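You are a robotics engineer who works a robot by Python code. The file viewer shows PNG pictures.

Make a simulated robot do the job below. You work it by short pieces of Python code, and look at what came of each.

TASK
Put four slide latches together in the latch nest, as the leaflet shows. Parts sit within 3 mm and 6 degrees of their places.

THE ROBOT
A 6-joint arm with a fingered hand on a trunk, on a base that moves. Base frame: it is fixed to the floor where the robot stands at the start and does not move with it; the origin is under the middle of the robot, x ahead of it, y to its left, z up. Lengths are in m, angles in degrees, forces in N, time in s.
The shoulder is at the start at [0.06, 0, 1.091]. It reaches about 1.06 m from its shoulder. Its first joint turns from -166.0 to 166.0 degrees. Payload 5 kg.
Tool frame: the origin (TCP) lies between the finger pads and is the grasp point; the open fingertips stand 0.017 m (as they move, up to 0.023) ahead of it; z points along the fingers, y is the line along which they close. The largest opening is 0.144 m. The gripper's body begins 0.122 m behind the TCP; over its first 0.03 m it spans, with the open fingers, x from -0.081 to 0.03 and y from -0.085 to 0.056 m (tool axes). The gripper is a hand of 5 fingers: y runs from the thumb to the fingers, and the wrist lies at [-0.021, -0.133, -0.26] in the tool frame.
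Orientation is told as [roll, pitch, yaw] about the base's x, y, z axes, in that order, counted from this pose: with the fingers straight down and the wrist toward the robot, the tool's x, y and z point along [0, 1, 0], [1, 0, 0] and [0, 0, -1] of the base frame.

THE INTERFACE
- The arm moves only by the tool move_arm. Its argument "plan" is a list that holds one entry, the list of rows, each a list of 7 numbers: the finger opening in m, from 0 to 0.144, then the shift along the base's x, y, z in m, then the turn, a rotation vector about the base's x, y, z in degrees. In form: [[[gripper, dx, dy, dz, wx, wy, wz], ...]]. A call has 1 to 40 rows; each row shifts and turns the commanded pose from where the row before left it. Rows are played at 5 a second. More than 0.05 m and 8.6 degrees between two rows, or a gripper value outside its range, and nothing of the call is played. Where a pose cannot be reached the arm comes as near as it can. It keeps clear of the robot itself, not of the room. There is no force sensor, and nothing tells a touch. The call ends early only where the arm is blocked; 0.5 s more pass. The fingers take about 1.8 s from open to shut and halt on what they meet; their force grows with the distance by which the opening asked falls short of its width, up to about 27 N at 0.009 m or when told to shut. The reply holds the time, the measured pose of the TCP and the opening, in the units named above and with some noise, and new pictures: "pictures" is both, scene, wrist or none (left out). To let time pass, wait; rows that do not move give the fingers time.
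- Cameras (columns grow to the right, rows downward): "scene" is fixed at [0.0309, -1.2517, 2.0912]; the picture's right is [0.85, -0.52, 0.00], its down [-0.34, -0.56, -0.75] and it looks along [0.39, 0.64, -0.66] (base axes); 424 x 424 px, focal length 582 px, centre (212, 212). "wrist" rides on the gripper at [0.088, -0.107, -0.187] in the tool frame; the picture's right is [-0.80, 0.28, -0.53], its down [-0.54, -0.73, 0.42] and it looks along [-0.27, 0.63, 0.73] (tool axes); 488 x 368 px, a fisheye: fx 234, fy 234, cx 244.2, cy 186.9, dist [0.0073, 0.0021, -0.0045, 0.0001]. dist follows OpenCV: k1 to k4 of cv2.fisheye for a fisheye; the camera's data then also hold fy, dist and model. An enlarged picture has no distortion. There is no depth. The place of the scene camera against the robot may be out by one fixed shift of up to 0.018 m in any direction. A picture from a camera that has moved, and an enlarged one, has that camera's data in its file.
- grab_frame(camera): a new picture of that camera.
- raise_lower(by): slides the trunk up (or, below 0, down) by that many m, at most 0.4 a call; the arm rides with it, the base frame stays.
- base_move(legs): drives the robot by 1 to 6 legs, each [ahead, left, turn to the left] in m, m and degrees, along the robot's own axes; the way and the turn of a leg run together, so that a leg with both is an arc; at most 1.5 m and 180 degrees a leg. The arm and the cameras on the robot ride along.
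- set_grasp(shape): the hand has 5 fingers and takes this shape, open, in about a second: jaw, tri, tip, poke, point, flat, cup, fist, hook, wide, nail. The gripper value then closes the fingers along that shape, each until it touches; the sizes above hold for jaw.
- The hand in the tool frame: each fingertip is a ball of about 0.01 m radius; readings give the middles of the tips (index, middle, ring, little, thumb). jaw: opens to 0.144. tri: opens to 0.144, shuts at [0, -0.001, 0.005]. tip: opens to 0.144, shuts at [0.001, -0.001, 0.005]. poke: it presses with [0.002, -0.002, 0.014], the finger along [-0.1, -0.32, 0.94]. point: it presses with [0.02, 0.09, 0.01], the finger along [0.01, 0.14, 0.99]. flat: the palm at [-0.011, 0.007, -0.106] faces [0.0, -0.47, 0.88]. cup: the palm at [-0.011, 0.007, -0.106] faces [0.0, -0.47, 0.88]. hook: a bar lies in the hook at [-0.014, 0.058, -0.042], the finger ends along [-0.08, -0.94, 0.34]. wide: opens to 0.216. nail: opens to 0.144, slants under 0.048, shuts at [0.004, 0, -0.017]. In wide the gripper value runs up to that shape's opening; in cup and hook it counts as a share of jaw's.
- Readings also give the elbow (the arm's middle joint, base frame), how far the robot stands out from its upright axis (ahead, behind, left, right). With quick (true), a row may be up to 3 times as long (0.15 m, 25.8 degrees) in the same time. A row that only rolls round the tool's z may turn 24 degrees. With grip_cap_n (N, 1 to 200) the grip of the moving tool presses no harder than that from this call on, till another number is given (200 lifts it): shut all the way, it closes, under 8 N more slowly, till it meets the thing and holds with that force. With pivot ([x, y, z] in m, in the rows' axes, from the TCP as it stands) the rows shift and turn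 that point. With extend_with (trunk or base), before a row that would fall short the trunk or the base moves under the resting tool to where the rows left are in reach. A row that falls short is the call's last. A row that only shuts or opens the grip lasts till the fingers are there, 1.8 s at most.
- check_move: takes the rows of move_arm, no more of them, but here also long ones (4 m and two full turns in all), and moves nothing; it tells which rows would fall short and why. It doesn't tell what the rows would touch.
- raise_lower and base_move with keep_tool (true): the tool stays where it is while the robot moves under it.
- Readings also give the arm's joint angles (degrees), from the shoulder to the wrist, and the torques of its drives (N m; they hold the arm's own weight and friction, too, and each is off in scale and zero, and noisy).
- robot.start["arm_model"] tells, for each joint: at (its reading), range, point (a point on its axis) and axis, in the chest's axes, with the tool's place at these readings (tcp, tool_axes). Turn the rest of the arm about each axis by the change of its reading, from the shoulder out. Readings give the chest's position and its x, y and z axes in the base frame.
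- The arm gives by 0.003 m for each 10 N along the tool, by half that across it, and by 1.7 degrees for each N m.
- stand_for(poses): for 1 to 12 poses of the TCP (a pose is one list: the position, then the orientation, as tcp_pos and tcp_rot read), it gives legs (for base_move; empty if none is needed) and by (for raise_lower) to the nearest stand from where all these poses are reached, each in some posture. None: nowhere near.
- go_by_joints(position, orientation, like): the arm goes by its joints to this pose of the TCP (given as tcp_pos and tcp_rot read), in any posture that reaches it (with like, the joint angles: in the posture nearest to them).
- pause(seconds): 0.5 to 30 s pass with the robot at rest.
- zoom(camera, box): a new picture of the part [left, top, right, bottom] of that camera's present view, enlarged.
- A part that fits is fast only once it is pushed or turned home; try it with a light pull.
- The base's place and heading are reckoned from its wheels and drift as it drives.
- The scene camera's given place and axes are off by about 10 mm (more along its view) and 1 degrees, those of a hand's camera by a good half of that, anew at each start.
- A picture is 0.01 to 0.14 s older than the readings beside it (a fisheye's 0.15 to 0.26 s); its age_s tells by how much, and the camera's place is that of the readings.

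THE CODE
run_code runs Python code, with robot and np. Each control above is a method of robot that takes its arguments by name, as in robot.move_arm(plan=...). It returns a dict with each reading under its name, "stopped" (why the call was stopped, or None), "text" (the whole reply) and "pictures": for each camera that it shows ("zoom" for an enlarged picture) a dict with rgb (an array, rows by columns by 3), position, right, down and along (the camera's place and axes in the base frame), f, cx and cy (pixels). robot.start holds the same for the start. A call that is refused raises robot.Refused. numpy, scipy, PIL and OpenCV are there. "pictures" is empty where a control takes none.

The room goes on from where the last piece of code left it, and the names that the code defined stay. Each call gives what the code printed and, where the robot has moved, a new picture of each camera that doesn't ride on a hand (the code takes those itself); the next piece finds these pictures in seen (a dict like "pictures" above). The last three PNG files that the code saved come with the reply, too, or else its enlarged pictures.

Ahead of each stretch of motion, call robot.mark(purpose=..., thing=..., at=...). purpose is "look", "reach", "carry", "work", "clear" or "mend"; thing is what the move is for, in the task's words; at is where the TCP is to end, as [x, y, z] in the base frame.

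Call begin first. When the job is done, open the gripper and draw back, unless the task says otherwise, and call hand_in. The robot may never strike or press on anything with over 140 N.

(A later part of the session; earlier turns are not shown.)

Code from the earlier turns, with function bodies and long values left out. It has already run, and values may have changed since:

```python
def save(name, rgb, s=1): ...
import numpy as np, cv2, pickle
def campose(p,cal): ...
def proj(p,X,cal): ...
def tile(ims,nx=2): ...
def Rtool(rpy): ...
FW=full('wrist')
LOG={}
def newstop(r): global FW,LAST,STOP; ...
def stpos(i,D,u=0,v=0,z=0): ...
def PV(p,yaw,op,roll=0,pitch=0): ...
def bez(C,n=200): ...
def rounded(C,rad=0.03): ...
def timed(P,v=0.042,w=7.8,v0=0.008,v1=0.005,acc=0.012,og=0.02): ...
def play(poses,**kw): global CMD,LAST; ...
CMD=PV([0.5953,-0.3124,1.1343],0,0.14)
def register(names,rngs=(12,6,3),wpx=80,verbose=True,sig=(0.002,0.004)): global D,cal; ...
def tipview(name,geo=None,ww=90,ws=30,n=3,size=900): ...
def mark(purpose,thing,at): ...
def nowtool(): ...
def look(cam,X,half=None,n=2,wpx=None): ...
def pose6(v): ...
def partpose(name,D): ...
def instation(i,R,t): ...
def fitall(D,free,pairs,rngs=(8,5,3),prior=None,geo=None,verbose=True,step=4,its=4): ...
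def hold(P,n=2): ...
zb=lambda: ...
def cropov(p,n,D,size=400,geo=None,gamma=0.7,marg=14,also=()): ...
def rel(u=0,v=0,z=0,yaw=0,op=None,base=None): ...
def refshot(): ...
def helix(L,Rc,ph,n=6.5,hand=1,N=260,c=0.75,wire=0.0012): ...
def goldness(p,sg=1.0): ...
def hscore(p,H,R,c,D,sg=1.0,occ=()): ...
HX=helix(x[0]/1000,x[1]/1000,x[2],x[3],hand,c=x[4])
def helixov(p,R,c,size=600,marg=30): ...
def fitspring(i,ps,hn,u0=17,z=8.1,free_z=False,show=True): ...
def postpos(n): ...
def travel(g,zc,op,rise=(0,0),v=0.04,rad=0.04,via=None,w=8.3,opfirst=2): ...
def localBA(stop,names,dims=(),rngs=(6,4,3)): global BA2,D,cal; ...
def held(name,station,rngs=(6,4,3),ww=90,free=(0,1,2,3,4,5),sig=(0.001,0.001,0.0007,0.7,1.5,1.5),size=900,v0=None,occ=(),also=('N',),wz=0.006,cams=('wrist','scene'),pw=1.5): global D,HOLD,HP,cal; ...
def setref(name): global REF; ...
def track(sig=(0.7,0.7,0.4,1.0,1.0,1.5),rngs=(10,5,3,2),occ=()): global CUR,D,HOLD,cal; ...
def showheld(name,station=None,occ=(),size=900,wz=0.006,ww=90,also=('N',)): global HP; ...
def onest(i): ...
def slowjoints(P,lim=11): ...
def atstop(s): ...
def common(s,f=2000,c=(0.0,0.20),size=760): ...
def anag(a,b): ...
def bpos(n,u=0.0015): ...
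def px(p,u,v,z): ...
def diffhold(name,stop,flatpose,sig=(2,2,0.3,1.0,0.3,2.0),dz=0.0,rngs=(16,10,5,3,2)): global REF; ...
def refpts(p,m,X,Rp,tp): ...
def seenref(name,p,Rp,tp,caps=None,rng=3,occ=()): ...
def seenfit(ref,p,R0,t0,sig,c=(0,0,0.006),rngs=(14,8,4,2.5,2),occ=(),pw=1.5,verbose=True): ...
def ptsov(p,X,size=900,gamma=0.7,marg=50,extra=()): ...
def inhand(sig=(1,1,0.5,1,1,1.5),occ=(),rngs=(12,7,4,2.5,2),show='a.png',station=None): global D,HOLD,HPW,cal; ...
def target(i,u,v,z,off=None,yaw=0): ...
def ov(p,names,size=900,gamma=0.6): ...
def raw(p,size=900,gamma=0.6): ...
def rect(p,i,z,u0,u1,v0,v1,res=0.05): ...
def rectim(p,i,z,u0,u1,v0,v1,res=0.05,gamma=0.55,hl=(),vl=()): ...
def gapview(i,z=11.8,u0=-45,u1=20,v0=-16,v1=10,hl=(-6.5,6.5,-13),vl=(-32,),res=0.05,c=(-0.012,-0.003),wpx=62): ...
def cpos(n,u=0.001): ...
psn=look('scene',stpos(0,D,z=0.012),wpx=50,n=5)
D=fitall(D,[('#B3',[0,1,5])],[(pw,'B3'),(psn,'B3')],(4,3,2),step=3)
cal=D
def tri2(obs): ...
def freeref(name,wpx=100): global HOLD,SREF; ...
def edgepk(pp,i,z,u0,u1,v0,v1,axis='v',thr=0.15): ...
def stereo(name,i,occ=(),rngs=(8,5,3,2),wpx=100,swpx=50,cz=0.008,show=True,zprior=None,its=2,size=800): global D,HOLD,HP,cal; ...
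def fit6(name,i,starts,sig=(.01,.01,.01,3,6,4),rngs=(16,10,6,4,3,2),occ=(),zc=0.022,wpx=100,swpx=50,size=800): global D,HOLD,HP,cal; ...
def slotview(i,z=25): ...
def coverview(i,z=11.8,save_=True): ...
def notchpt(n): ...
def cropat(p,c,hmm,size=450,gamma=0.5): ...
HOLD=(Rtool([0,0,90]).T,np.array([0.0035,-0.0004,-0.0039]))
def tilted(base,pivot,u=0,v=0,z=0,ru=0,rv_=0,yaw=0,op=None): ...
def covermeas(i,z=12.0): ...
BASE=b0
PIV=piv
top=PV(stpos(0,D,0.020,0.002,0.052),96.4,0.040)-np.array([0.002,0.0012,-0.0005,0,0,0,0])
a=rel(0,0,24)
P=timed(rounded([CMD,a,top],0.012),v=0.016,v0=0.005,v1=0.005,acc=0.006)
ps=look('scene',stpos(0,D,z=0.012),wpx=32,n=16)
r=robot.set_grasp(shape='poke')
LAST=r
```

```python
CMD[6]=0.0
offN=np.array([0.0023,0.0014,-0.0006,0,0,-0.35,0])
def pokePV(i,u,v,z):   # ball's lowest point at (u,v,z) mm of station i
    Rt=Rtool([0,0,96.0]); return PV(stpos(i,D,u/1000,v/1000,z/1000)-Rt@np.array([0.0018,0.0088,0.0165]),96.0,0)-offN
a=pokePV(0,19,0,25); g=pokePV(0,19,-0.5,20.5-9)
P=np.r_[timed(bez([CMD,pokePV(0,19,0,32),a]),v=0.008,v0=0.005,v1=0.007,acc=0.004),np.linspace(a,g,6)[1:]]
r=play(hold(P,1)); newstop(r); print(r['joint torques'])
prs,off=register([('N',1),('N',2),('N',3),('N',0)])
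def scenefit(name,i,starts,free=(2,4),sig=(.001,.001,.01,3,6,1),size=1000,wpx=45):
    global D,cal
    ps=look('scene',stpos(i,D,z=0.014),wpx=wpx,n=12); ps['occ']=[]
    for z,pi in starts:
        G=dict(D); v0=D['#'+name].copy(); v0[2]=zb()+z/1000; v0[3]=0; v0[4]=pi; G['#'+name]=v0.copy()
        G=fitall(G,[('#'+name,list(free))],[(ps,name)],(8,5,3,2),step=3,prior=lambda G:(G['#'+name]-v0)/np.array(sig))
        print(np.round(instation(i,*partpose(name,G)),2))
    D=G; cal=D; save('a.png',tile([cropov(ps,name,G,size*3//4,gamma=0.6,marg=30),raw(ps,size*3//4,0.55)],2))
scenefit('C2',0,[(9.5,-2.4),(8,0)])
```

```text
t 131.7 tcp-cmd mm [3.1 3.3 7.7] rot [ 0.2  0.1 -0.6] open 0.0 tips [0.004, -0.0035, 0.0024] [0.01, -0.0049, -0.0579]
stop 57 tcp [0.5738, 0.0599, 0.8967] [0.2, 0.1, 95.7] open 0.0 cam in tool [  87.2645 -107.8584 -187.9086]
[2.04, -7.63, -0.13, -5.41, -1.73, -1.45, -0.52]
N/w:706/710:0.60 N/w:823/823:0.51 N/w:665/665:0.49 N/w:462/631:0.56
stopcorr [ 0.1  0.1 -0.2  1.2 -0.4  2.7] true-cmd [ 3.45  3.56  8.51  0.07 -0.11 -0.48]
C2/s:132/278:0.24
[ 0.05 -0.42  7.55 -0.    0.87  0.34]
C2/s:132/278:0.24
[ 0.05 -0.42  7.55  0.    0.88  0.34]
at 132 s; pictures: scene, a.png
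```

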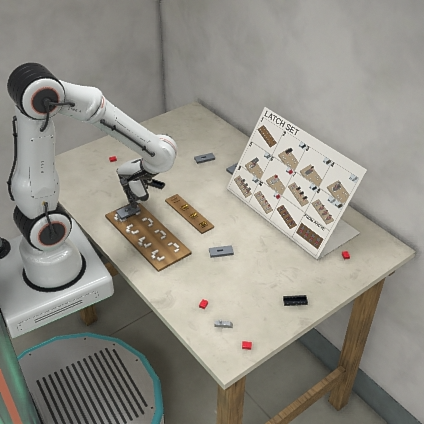

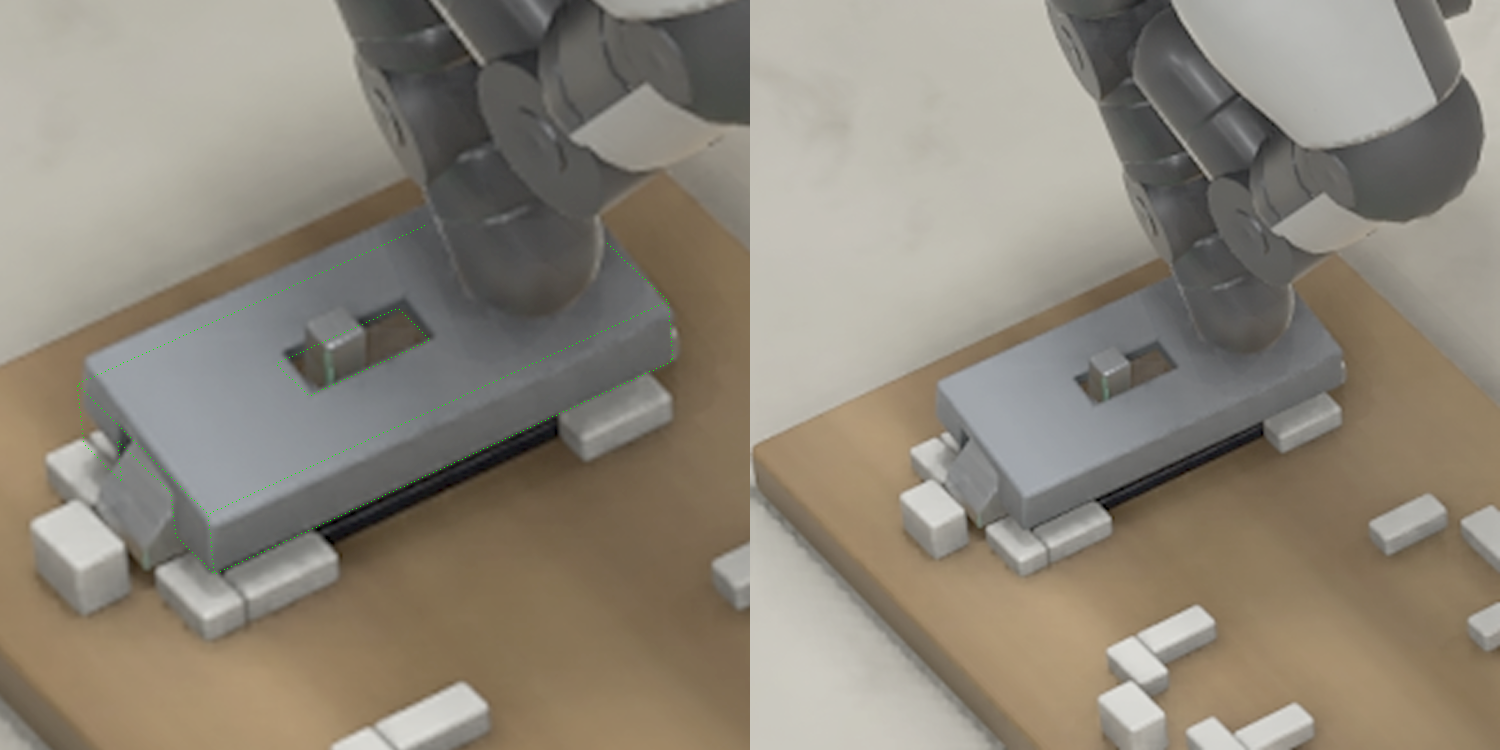

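```python
ps=look('scene',stpos(0,D,z=0.014),wpx=40,n=16); ps['occ']=[]; pw=look('wrist',stpos(0,D,u=-0.015,z=0.014),wpx=80,n=4); pw['occ']=[]
Rt,tt=nowtool(); tip=tt+Rt@np.array(LAST['fingertips'][0]); print('tip in station',instation(0,np.eye(3),tip)[:3])
ps['caps']=[(tip,tip+[0,0.01,0.05],0.0105),(tip+[0,-0.01,0.03],tip+[0,-0.05,0.06],0.02)]; pw['caps']=[]
for ro in (6,10,14):
    G=dict(D); v0=np.r_[stpos(0,D,0.0003,0,0.0097),ro,0,D['@N'][2]]; G['#C2']=v0.copy()
    G=fitall(G,[('#C2',[0,1,2,3,4,5])],[(ps,'C2')],(10,6,4,3,2),step=3,prior=lambda G:(G['#C2']-v0)/np.array([.0005,.0005,.005,5,3,0.6]))
    print(np.round(instation(0,*partpose('C2',G)),2))
save('a.png',tile([cropov(ps,'C2',G,900,gamma=0.6,marg=30),raw(pw,900,0.6)],2))
save('b.png',rectim(ps,0,3,-50,45,-24,42,0.07,hl=(-13,),vl=(-32,32)))
```

```text
tip in station [ 18.1587 -10.7579  34.7094]
C2/s:300/326:0.26
[ 0.33  0.17  9.99 12.97  0.29 -0.17]
C2/s:300/326:0.26
[ 0.33  0.17  9.99 12.98  0.29 -0.17]
C2/s:300/326:0.26
[ 0.33  0.17  9.99 12.99  0.29 -0.17]
at 132 s; pictures: a.png, b.png
```

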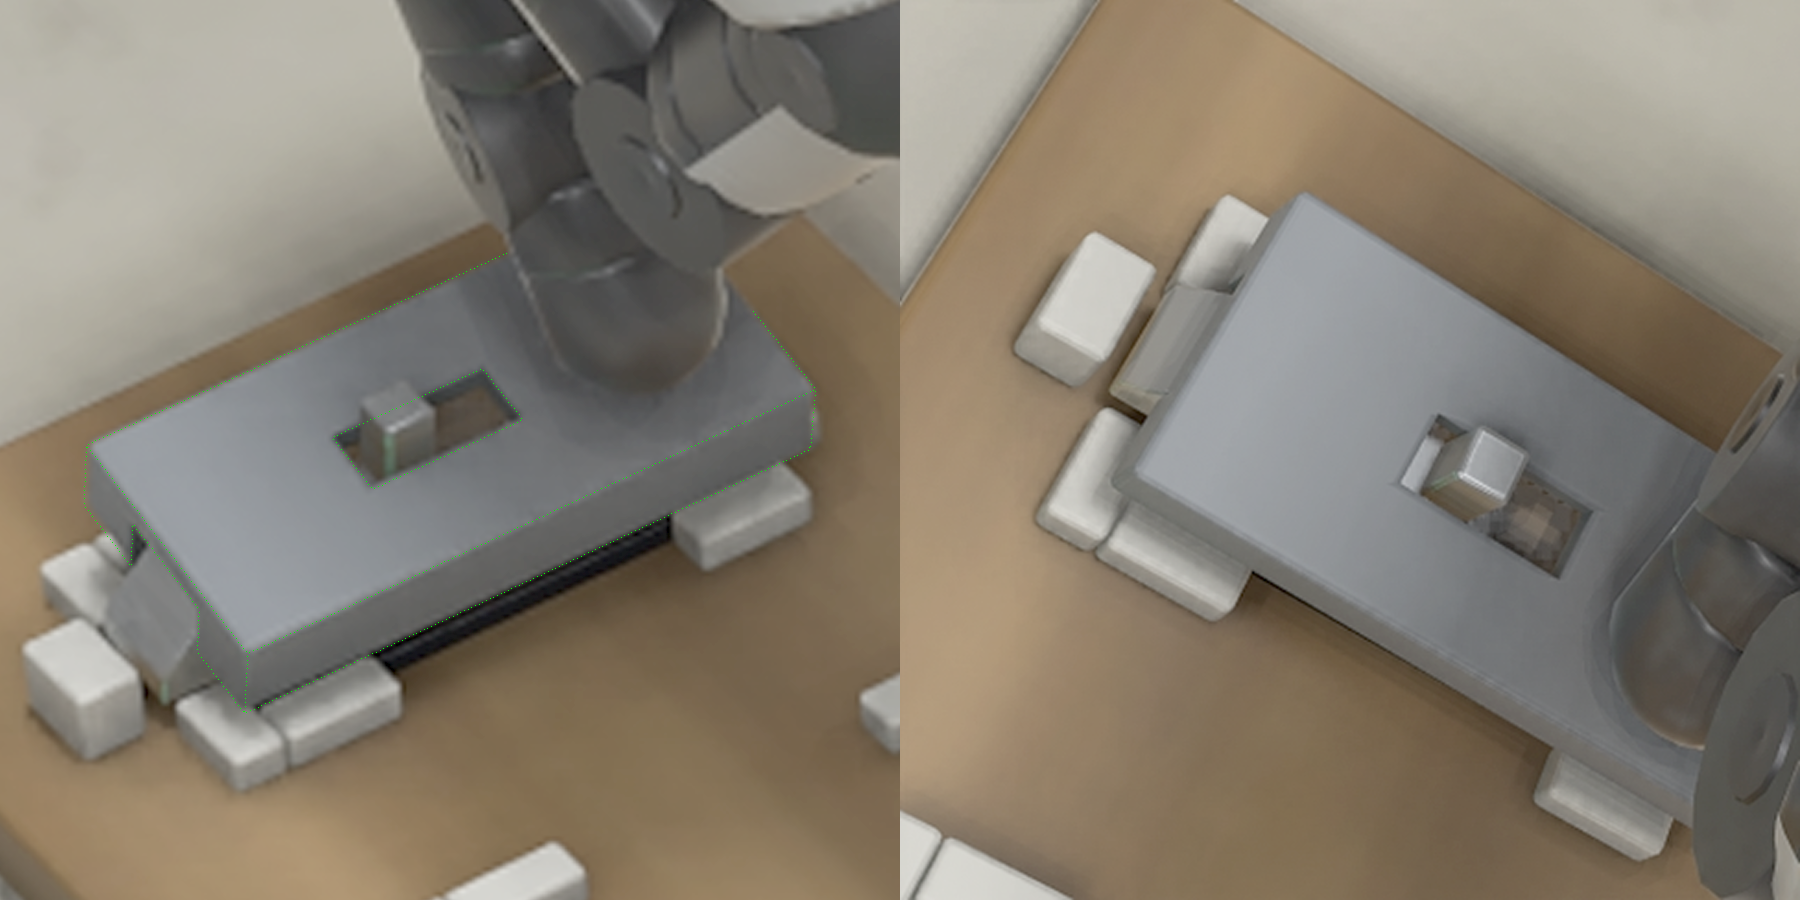

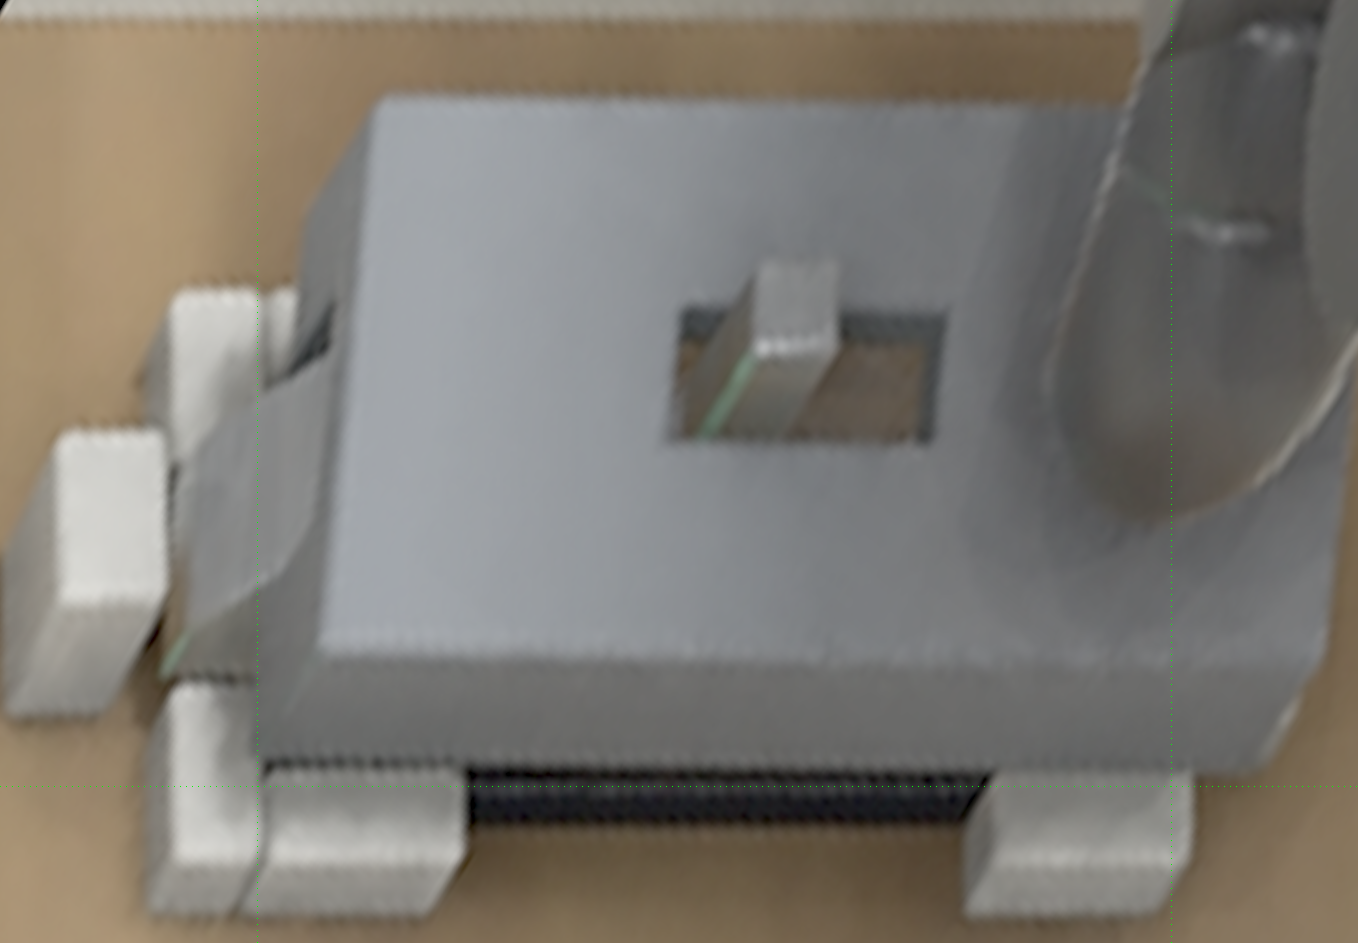

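```python
D['#C2']=G['#C2']; cal=D
tv=tipview('C2',ww=70,ws=26,n=6)
r=robot.grab_frame(camera='scene'); print(LAST['fingertips'],LAST['tcp_pos'],CMD,zb())
print(np.round(instation(0,*nowtool()),2))
```

```text
[[0.004, -0.0035, 0.0024], [-0.0129, -0.0051, -0.0666], [-0.0343, -0.0103, -0.0782], [-0.0536, -0.0119, -0.088], [0.01, -0.0049, -0.0579]] [0.5738, 0.0599, 0.8967] [ 0.5707  0.0566  0.889   0.      0.     96.35    0.    ] 0.8604496203441665
[  22.17   -7.27   37.11  154.33  -92.39 -118.34]
at 132 s; pictures: b.png
```

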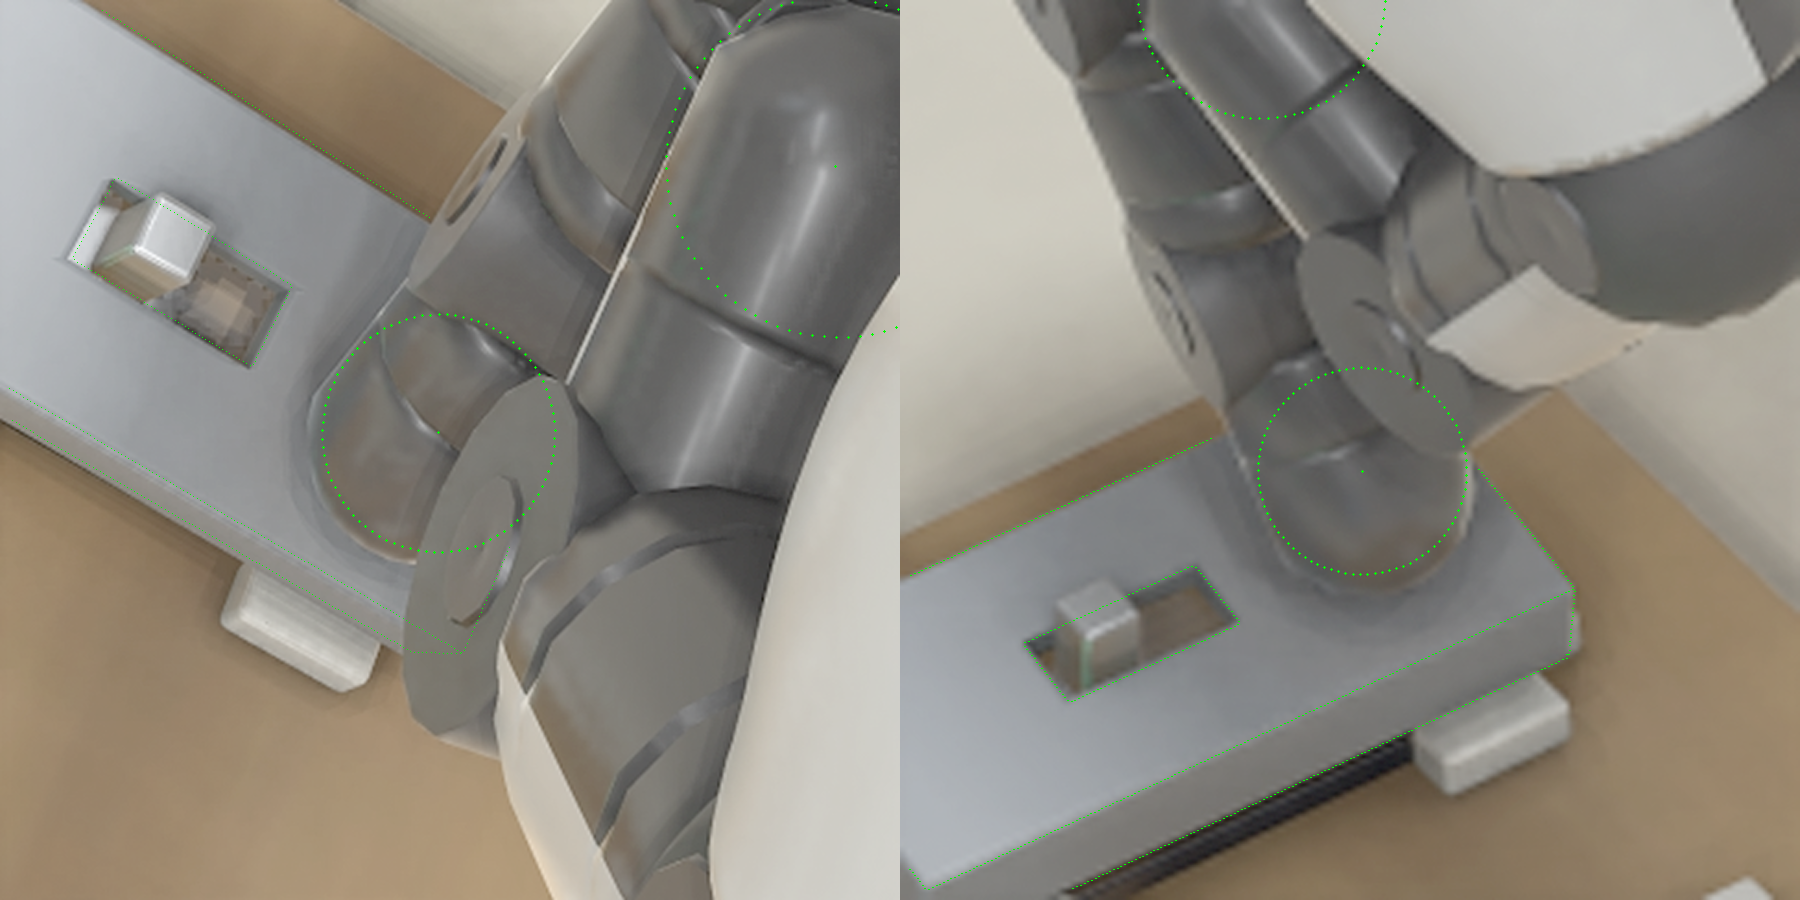

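```python
b0=CMD.copy()
P=np.array([rel(0,2,3,base=b0),rel(0,4.5,6,base=b0),rel(0,6.5,9,base=b0),rel(0,8,12,base=b0),rel(0,8.5,15,base=b0)])
r=play(hold(P,1)); newstop(r); print(r['joint torques'])
prs,off=register([('N',1),('N',2),('N',3),('N',0)])
Rt,tt=nowtool(); tip=tt+Rt@np.array(LAST['fingertips'][0]); print('tip in station',instation(0,np.eye(3),tip)[:3])
def pokefit(i,starts,name):
    global D,cal
    Rt,tt=nowtool(); tip=tt+Rt@np.array(LAST['fingertips'][0])
    ps=look('scene',stpos(i,D,z=0.014),wpx=40,n=16); ps['occ']=[]; pw=look('wrist',stpos(i,D,u=-0.012,z=0.014),wpx=80,n=4); pw['occ']=[]
    ps['caps']=[(tip,tip+[0,0.01,0.05],0.0115),(tip+[0,-0.01,0.03],tip+[0,-0.05,0.06],0.02)]; pw['caps']=ps['caps'][:1]
    for z,ro,pi in starts:
        G=dict(D); v0=np.r_[stpos(i,D,0.0002,0,z/1000),ro,pi,D['@N'][2]]; G['#'+name]=v0.copy()
        G=fitall(G,[('#'+name,[0,1,2,3,4,5])],[(ps,name),(pw,name)],(10,6,4,3,2),step=3,prior=lambda G:(G['#'+name]-v0)/np.array([.002,.002,.005,5,3,1]))
        print(np.round(instation(i,*partpose(name,G)),2))
    D=G; cal=D; save('a.png',tile([cropov(q,name,G,900,gamma=0.6,marg=30) for q in (pw,ps)],2)); return pw,ps
pw,ps=pokefit(0,[(8,0,0),(9,4,-1)],'C2')
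```

```text
t 133.3 tcp-cmd mm [ 1.6  1.8 -0.4] rot [ 0.1  0.4 -0.2] open 0.0 tips [0.0027, 0.0012, 0.0039] [0.01, -0.0049, -0.0579]
stop 58 tcp [0.5714, 0.0669, 0.9036] [0.1, 0.4, 96.1] open 0.0 cam in tool [  85.0785 -108.3168 -188.1002]
[1.26, -15.36, -0.01, -12.02, 1.58, 1.75, -0.12]
N/w:736/736:0.44 N/w:860/861:0.35 N/w:714/715:0.38 N/w:518/719:0.50
stopcorr [-2.4  0.3 -0.4  0.4 -1.3  1.8] true-cmd [ 2.13  1.38  0.12 -0.02  0.31 -0.29]
tip in station [17.9236  0.3793 39.817 ]
C2/s:315/328:0.33 C2/w:459/562:0.41
[-0.26  0.22  9.64 -0.11 -2.38  0.01]
C2/s:315/328:0.33 C2/w:459/562:0.41
[-0.26  0.22  9.64 -0.1  -2.38  0.01]
at 133 s; pictures: scene, a.png
```

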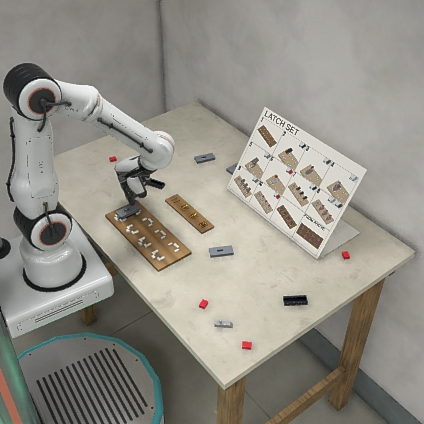

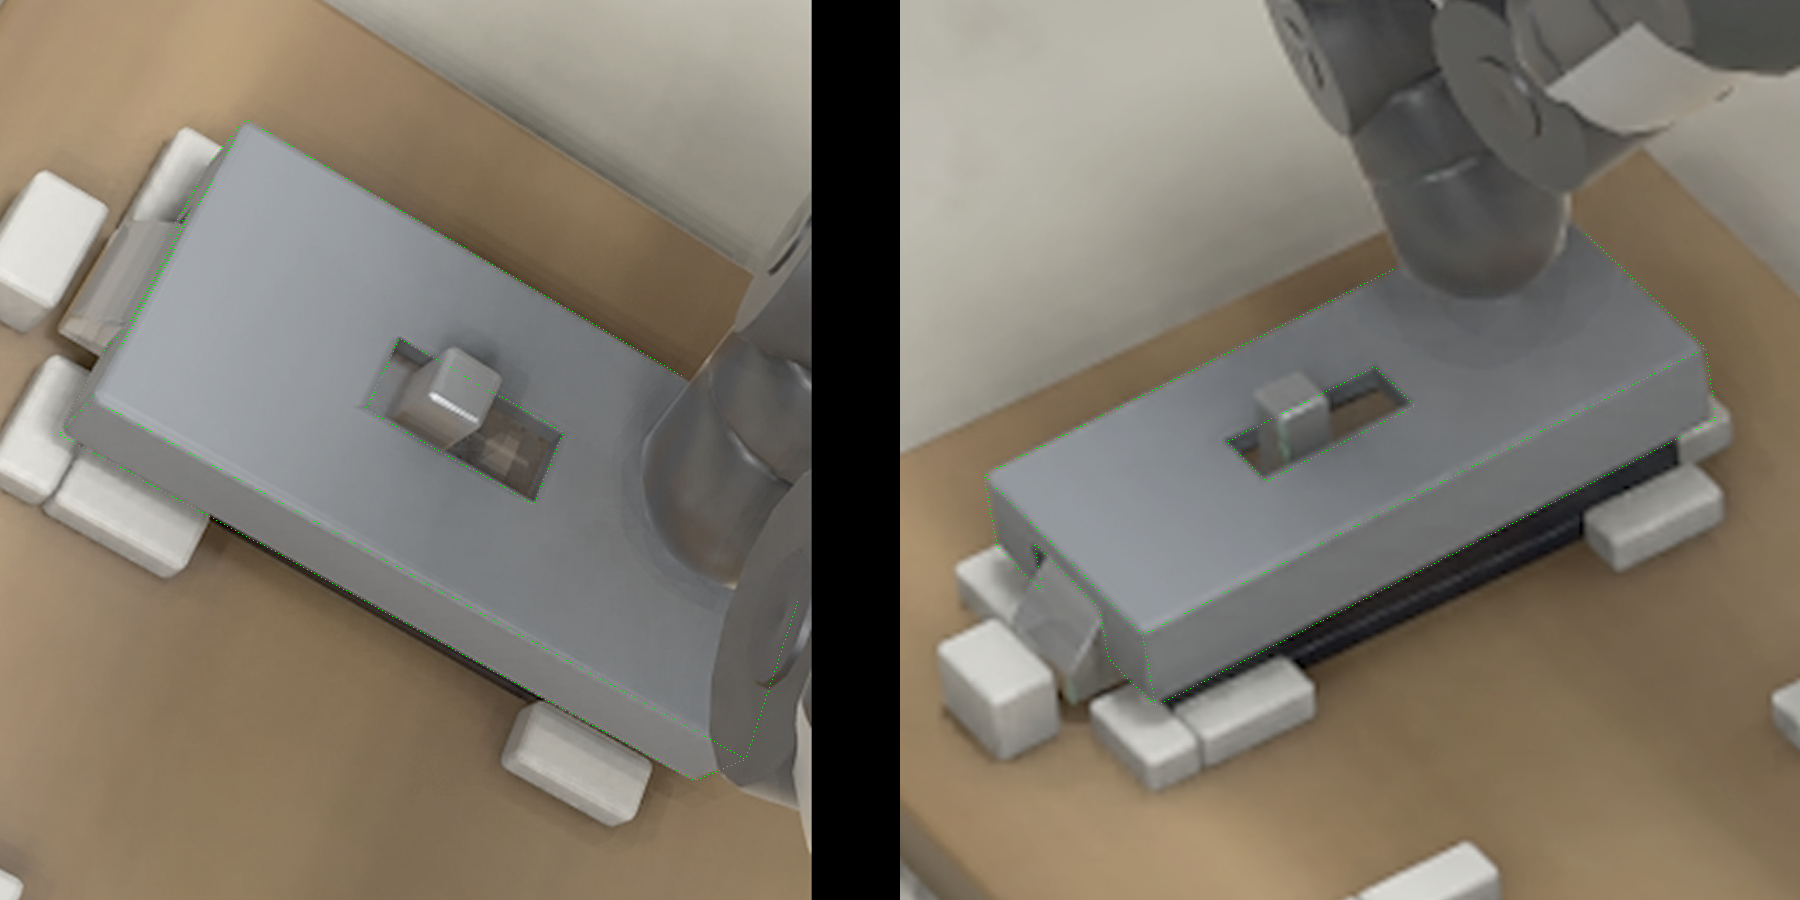

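```python
def covrect(p,v6,z,u0,u1,v0,v1,res=0.04,gamma=0.6):
    R,t=pose6(v6); us=np.arange(u0,u1,res); vs=np.arange(v1,v0,-res); U,V=np.meshgrid(us,vs)
    X=t+(np.c_[U.ravel(),V.ravel(),np.full(U.size,z)]/1000)@R.T; uv=proj(p,X,D)-0.5
    a=cv2.remap(p['rgb'].astype(np.float32),uv[:,0].reshape(U.shape).astype(np.float32),uv[:,1].reshape(U.shape).astype(np.float32),cv2.INTER_CUBIC)
    im=(255*(np.clip(a,0,255)/255)**gamma).astype(np.uint8).copy()
    for v in range(int(v0),int(v1),2): im[min(int((v1-v)/res),len(vs)-1),::12]=(0,255,0) if v else (255,0,0)
    for u in range(int(u0),int(u1),2): im[::12,int((u-u0)/res)]=(0,255,0) if u else (255,0,0)
    d=R.T@(campose(p,D)[1]-t-R@np.array([-0.006,0,0.0102])); print(p['cam'],'k',np.round(-d[:2]/d[2],3))
    return im
tw,ts_=tv['wrist'],tv['scene']; w57=LOG[57]['prs'][3][0]
tip57=stpos(0,D,0.018,-0.0107,0.034)
for q in (tw,ts_,w57): q['occ']=[]; q['caps']=[(tip57,tip57+[0,0.01,0.05],0.0125),(tip57+[0,-0.01,0.03],tip57+[0,-0.05,0.06],0.02)]
G=dict(D); v0=np.r_[stpos(0,D,0.0,-0.0018,0.0118),12,0,D['@N'][2]]; G['#C2']=v0.copy()
G=fitall(G,[('#C2',[0,1,2,3,4,5])],[(q,'C2') for q in (tw,ts_,w57)],(12,8,5,3,2),step=3,prior=lambda G:(G['#C2']-v0)/np.array([.004,.004,.005,5,3,3]))
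print(np.round(instation(0,*partpose('C2',G)),2))
ims=[covrect(q,G['#C2'],10.2,-14,8,-6,12) for q in (w57,ts_)]+[covrect(q,D['#C2'],10.2,-14,8,-6,12) for q in (pw,ps)]
save('a.png',np.vstack([np.hstack(ims[:2]),np.hstack(ims[2:])]))
save('b.png',tile([cropov(q,'C2',G,700,gamma=0.6,marg=30) for q in (w57,ts_)],2))
```

```text
C2/w:258/292:0.28 C2/s:307/346:0.40 C2/w:430/483:0.23
[-0.06 -0.66 10.67 12.58  0.02 -0.42]
wrist k [0.261 0.292]
scene k [0.441 0.661]
wrist k [0.238 0.503]
scene k [0.484 1.016]
at 133 s; pictures: a.png, b.png
```

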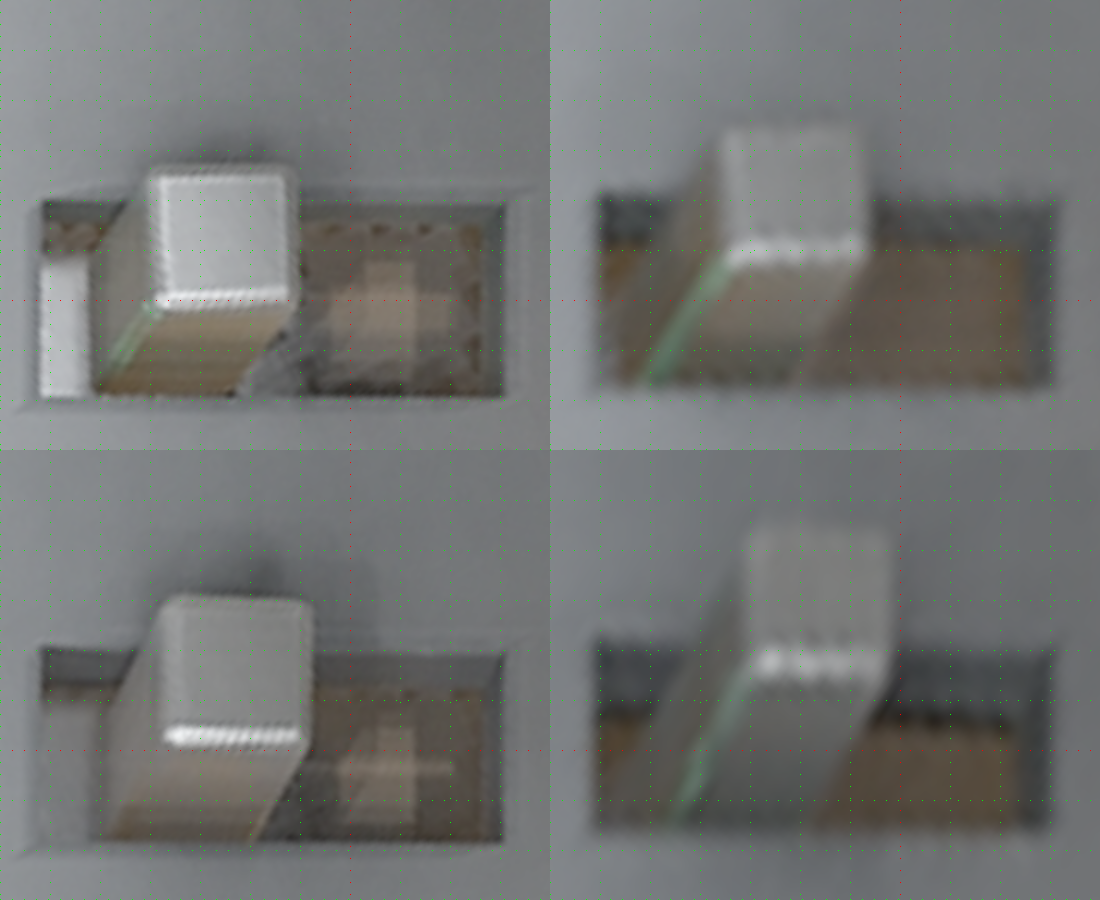

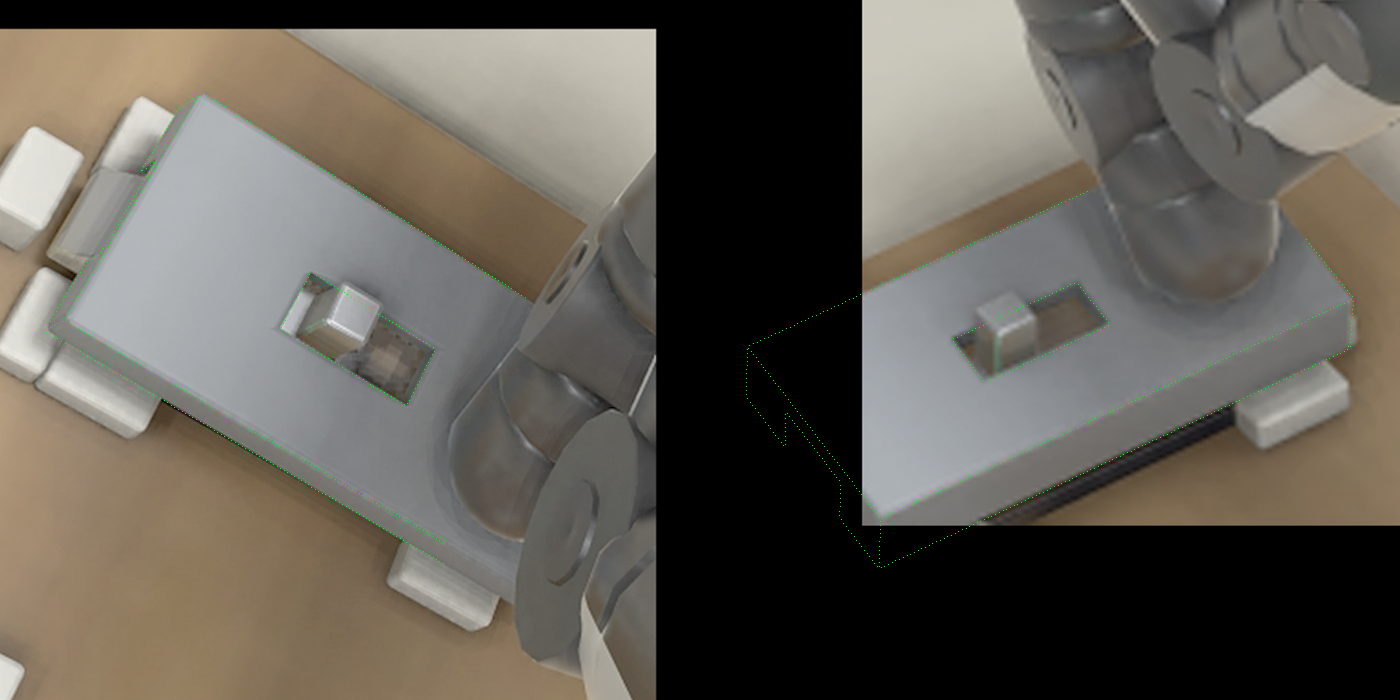

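```python
w40=LOG[40]['prs'][1][0]; w39=LOG[39]['prs'][0][0]; w31=LOG[31]['prs'][0][0]
print(HX.shape,HX.min(0),HX.max(0),[(n,p['rgb'].shape) for p,n in LOG[31]['prs']])
for zz in (8.1,10.5):
    x=fitspring(0,[w40,psn],'H3',u0=19,z=zz,free_z=True)
save('b.png',np.vstack([rectim(pp,0,11.8,0,40,-12,14,0.04,hl=(-6.5,6.5),vl=(9,29.3)) for pp in (w40,psn,w39)]))
```

```text
(260, 3) [-0.0092 -0.0052 -0.0052] [0.0092 0.0052 0.0052] [('N', (488, 488, 3)), ('N', (488, 488, 3)), ('T', (488, 488, 3)), ('C2', (488, 488, 3))]
[(np.float64(-6.15), [19.9, 0.65, 0.07, 0.15, 7.82]), (np.float64(-6.14), [19.71, 0.61, -0.14, -0.2, 8.03]), (np.float64(-6.1), [19.98, 0.72, 0.68, 0.44, 8.08]), (np.float64(-6.08), [19.7, 0.35, -0.35, -0.82, 7.94])]
[(np.float64(-6.14), [19.82, 0.64, 0.18, -0.05, 8.03]), (np.float64(-6.14), [19.71, 0.55, -0.02, 0.04, 8.1]), (np.float64(-6.13), [19.84, 0.63, 0.37, 0.14, 8.17]), (np.float64(-6.11), [19.59, 0.66, -0.27, -0.22, 7.95])]
at 133 s; pictures: a.png, b.png
```

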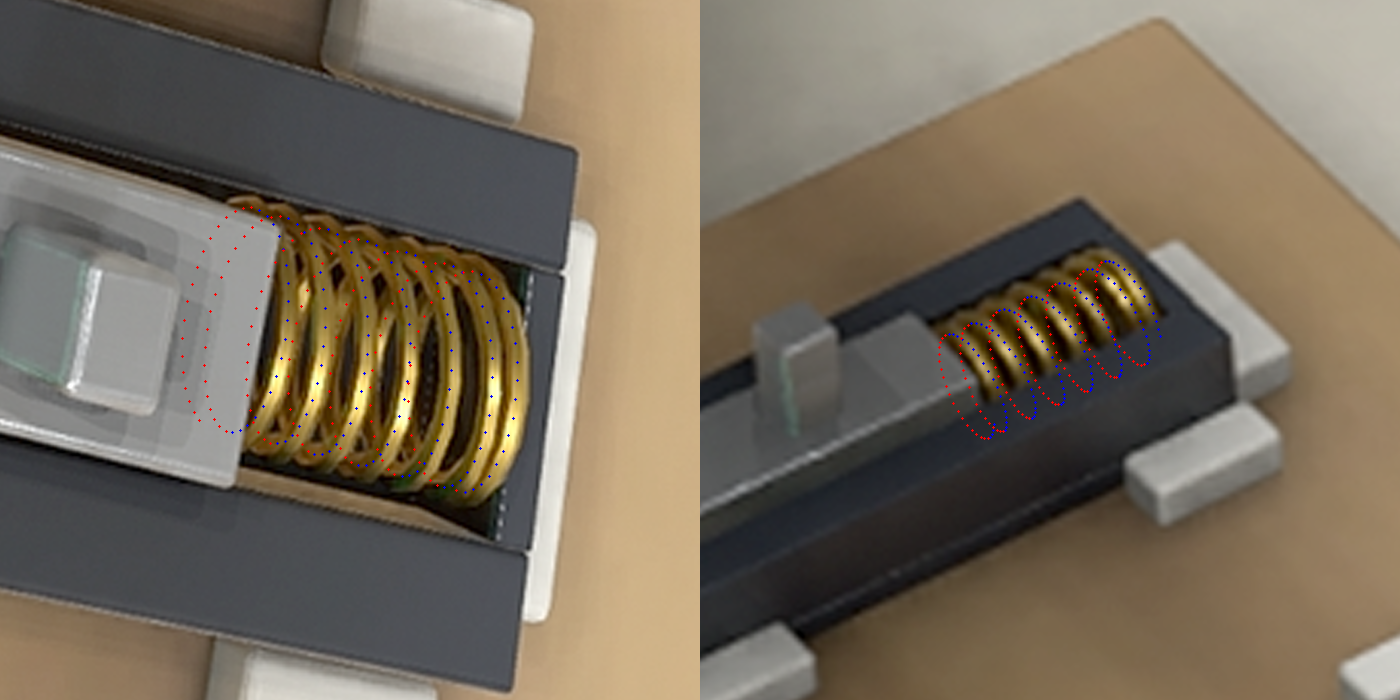

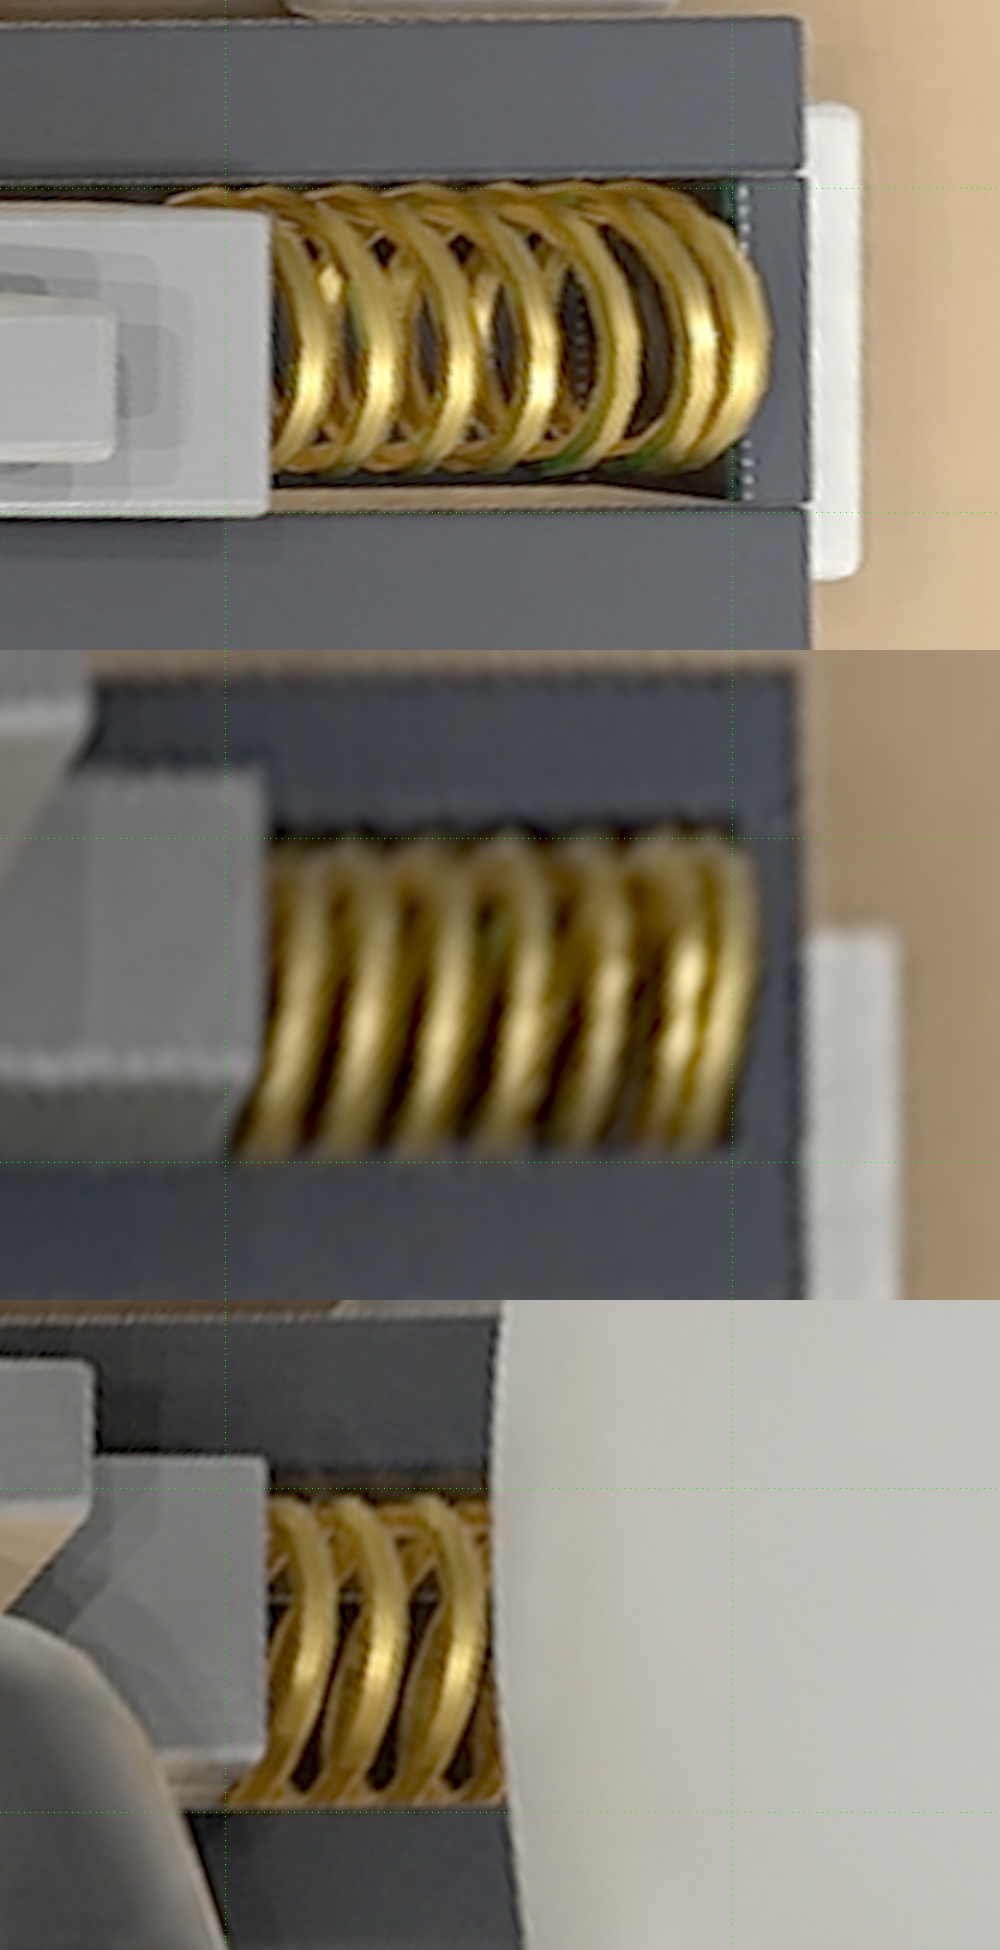

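```python
b0=CMD.copy(); PB=b0
def pk(d,u=-4.0):   # d: mm past first touch
    return rel(u,max(d,0)*0.22,-5-d,base=PB)
P=np.array([pk(-3,-2.5),pk(-0.5),pk(2),pk(4.5),pk(7),pk(9.5),pk(12)])
r=play(hold(P,1)); newstop(r); print(r['joint torques'])
prs,off=register([('N',1),('N',2),('N',3),('N',0)])
Rt,tt=nowtool(); tip=tt+Rt@np.array(LAST['fingertips'][0]); print('tip in station',instation(0,np.eye(3),tip)[:3])
pw,ps=pokefit(0,[(8,0,0),(9.5,0,-2)],'C2')
```

```text
t 135.2 tcp-cmd mm [ 1.6  2.8 10.6] rot [ 0.2  0.  -0.6] open 0.0 tips [0.0037, -0.0046, 0.0033] [0.01, -0.0049, -0.0579]
stop 59 tcp [0.5672, 0.0701, 0.8976] [0.2, 0.0, 95.8] open 0.0 cam in tool [  86.0717 -107.6194 -188.6007]
[2.43, -6.95, -0.18, -5.38, -1.74, -2.19, -0.7]
N/w:730/736:0.48 N/w:860/862:0.45 N/w:812/815:0.39 N/w:507/661:0.55
stopcorr [ 0.1  0.8 -1.   0.5  3.4  1.7] true-cmd [ 2.51  3.45 10.56  0.43 -0.12 -0.61]
tip in station [13.4719 -0.7192 33.8764]
C2/s:297/314:0.40 C2/w:464/572:0.39
[-0.22 -0.18  9.4  -0.34 -2.15 -0.18]
C2/s:297/314:0.39 C2/w:464/571:0.39
[-0.22 -0.18  9.41 -0.34 -2.15 -0.19]
at 135 s; pictures: scene, a.png
```

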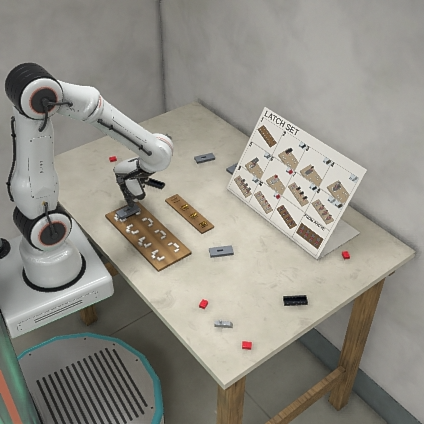

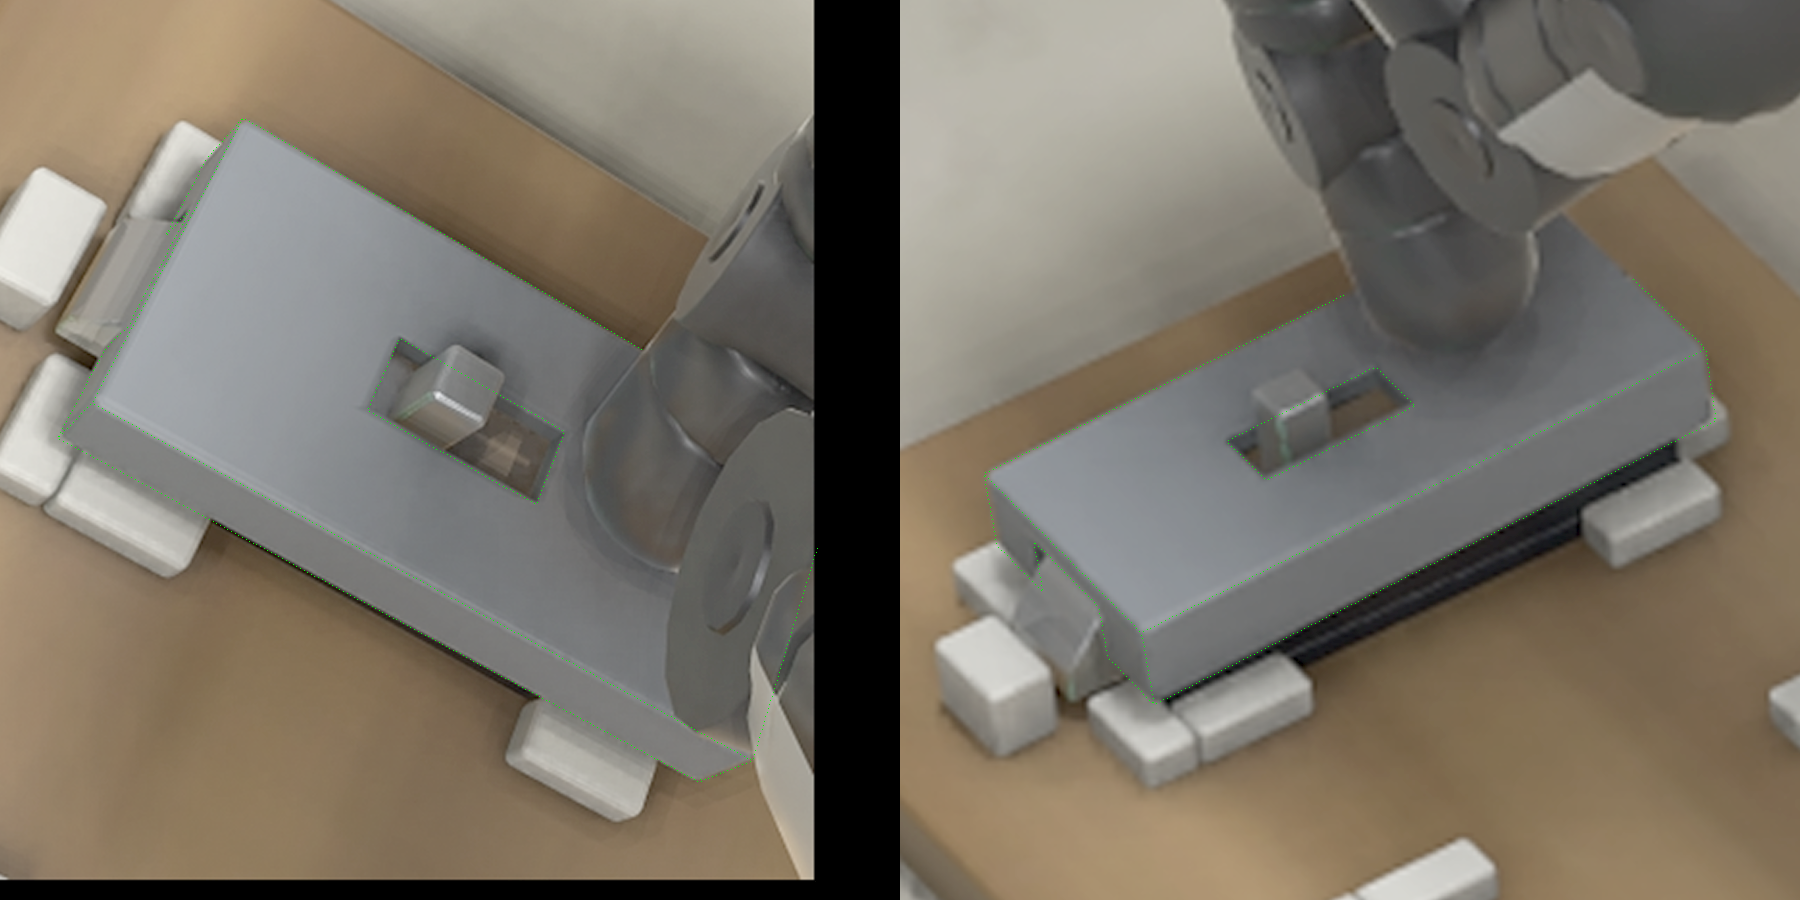

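```python
P=np.array([pk(9,-3.2),pk(6.5,-2),pk(6,-0.7),pk(6,0.5),pk(6,1.5)])
r=play(hold(P,1)); newstop(r); print(r['joint torques'])
prs,off=register([('N',1),('N',2),('N',3),('N',0)])
Rt,tt=nowtool(); tip=tt+Rt@np.array(LAST['fingertips'][0]); print('tip in station',instation(0,np.eye(3),tip)[:3])
pw,ps=pokefit(0,[(8,0,0),(9.5,0,-2)],'C2')
```

```text
t 136.8 tcp-cmd mm [ 0.8 -0.4  3.7] rot [ 0.3  0.2 -0.2] open 0.0 tips [0.0032, 0.0001, 0.0055] [0.01, -0.0049, -0.0579]
stop 60 tcp [0.572, 0.0661, 0.8967] [0.3, 0.2, 96.1] open 0.0 cam in tool [  86.915  -107.4293 -187.3736]
[1.3, -12.73, -0.01, -10.7, 1.07, -0.02, -0.53]
N/w:718/719:0.48 N/w:874/874:0.36 N/w:747/747:0.43 N/w:471/640:0.47
stopcorr [-0.8  0.5 -0.6  1.2 -2.9  1.1] true-cmd [ 1.29  0.38  3.63  0.1  -0.01 -0.3 ]
tip in station [17.9719 -0.2851 30.7376]
C2/s:291/315:0.36 C2/w:443/565:0.37
[ 0.83  0.23  8.33 -0.12  0.02  0.42]
C2/s:291/315:0.36 C2/w:443/565:0.37
[ 0.83  0.23  8.33 -0.12  0.02  0.42]
at 137 s; pictures: scene, a.png
```

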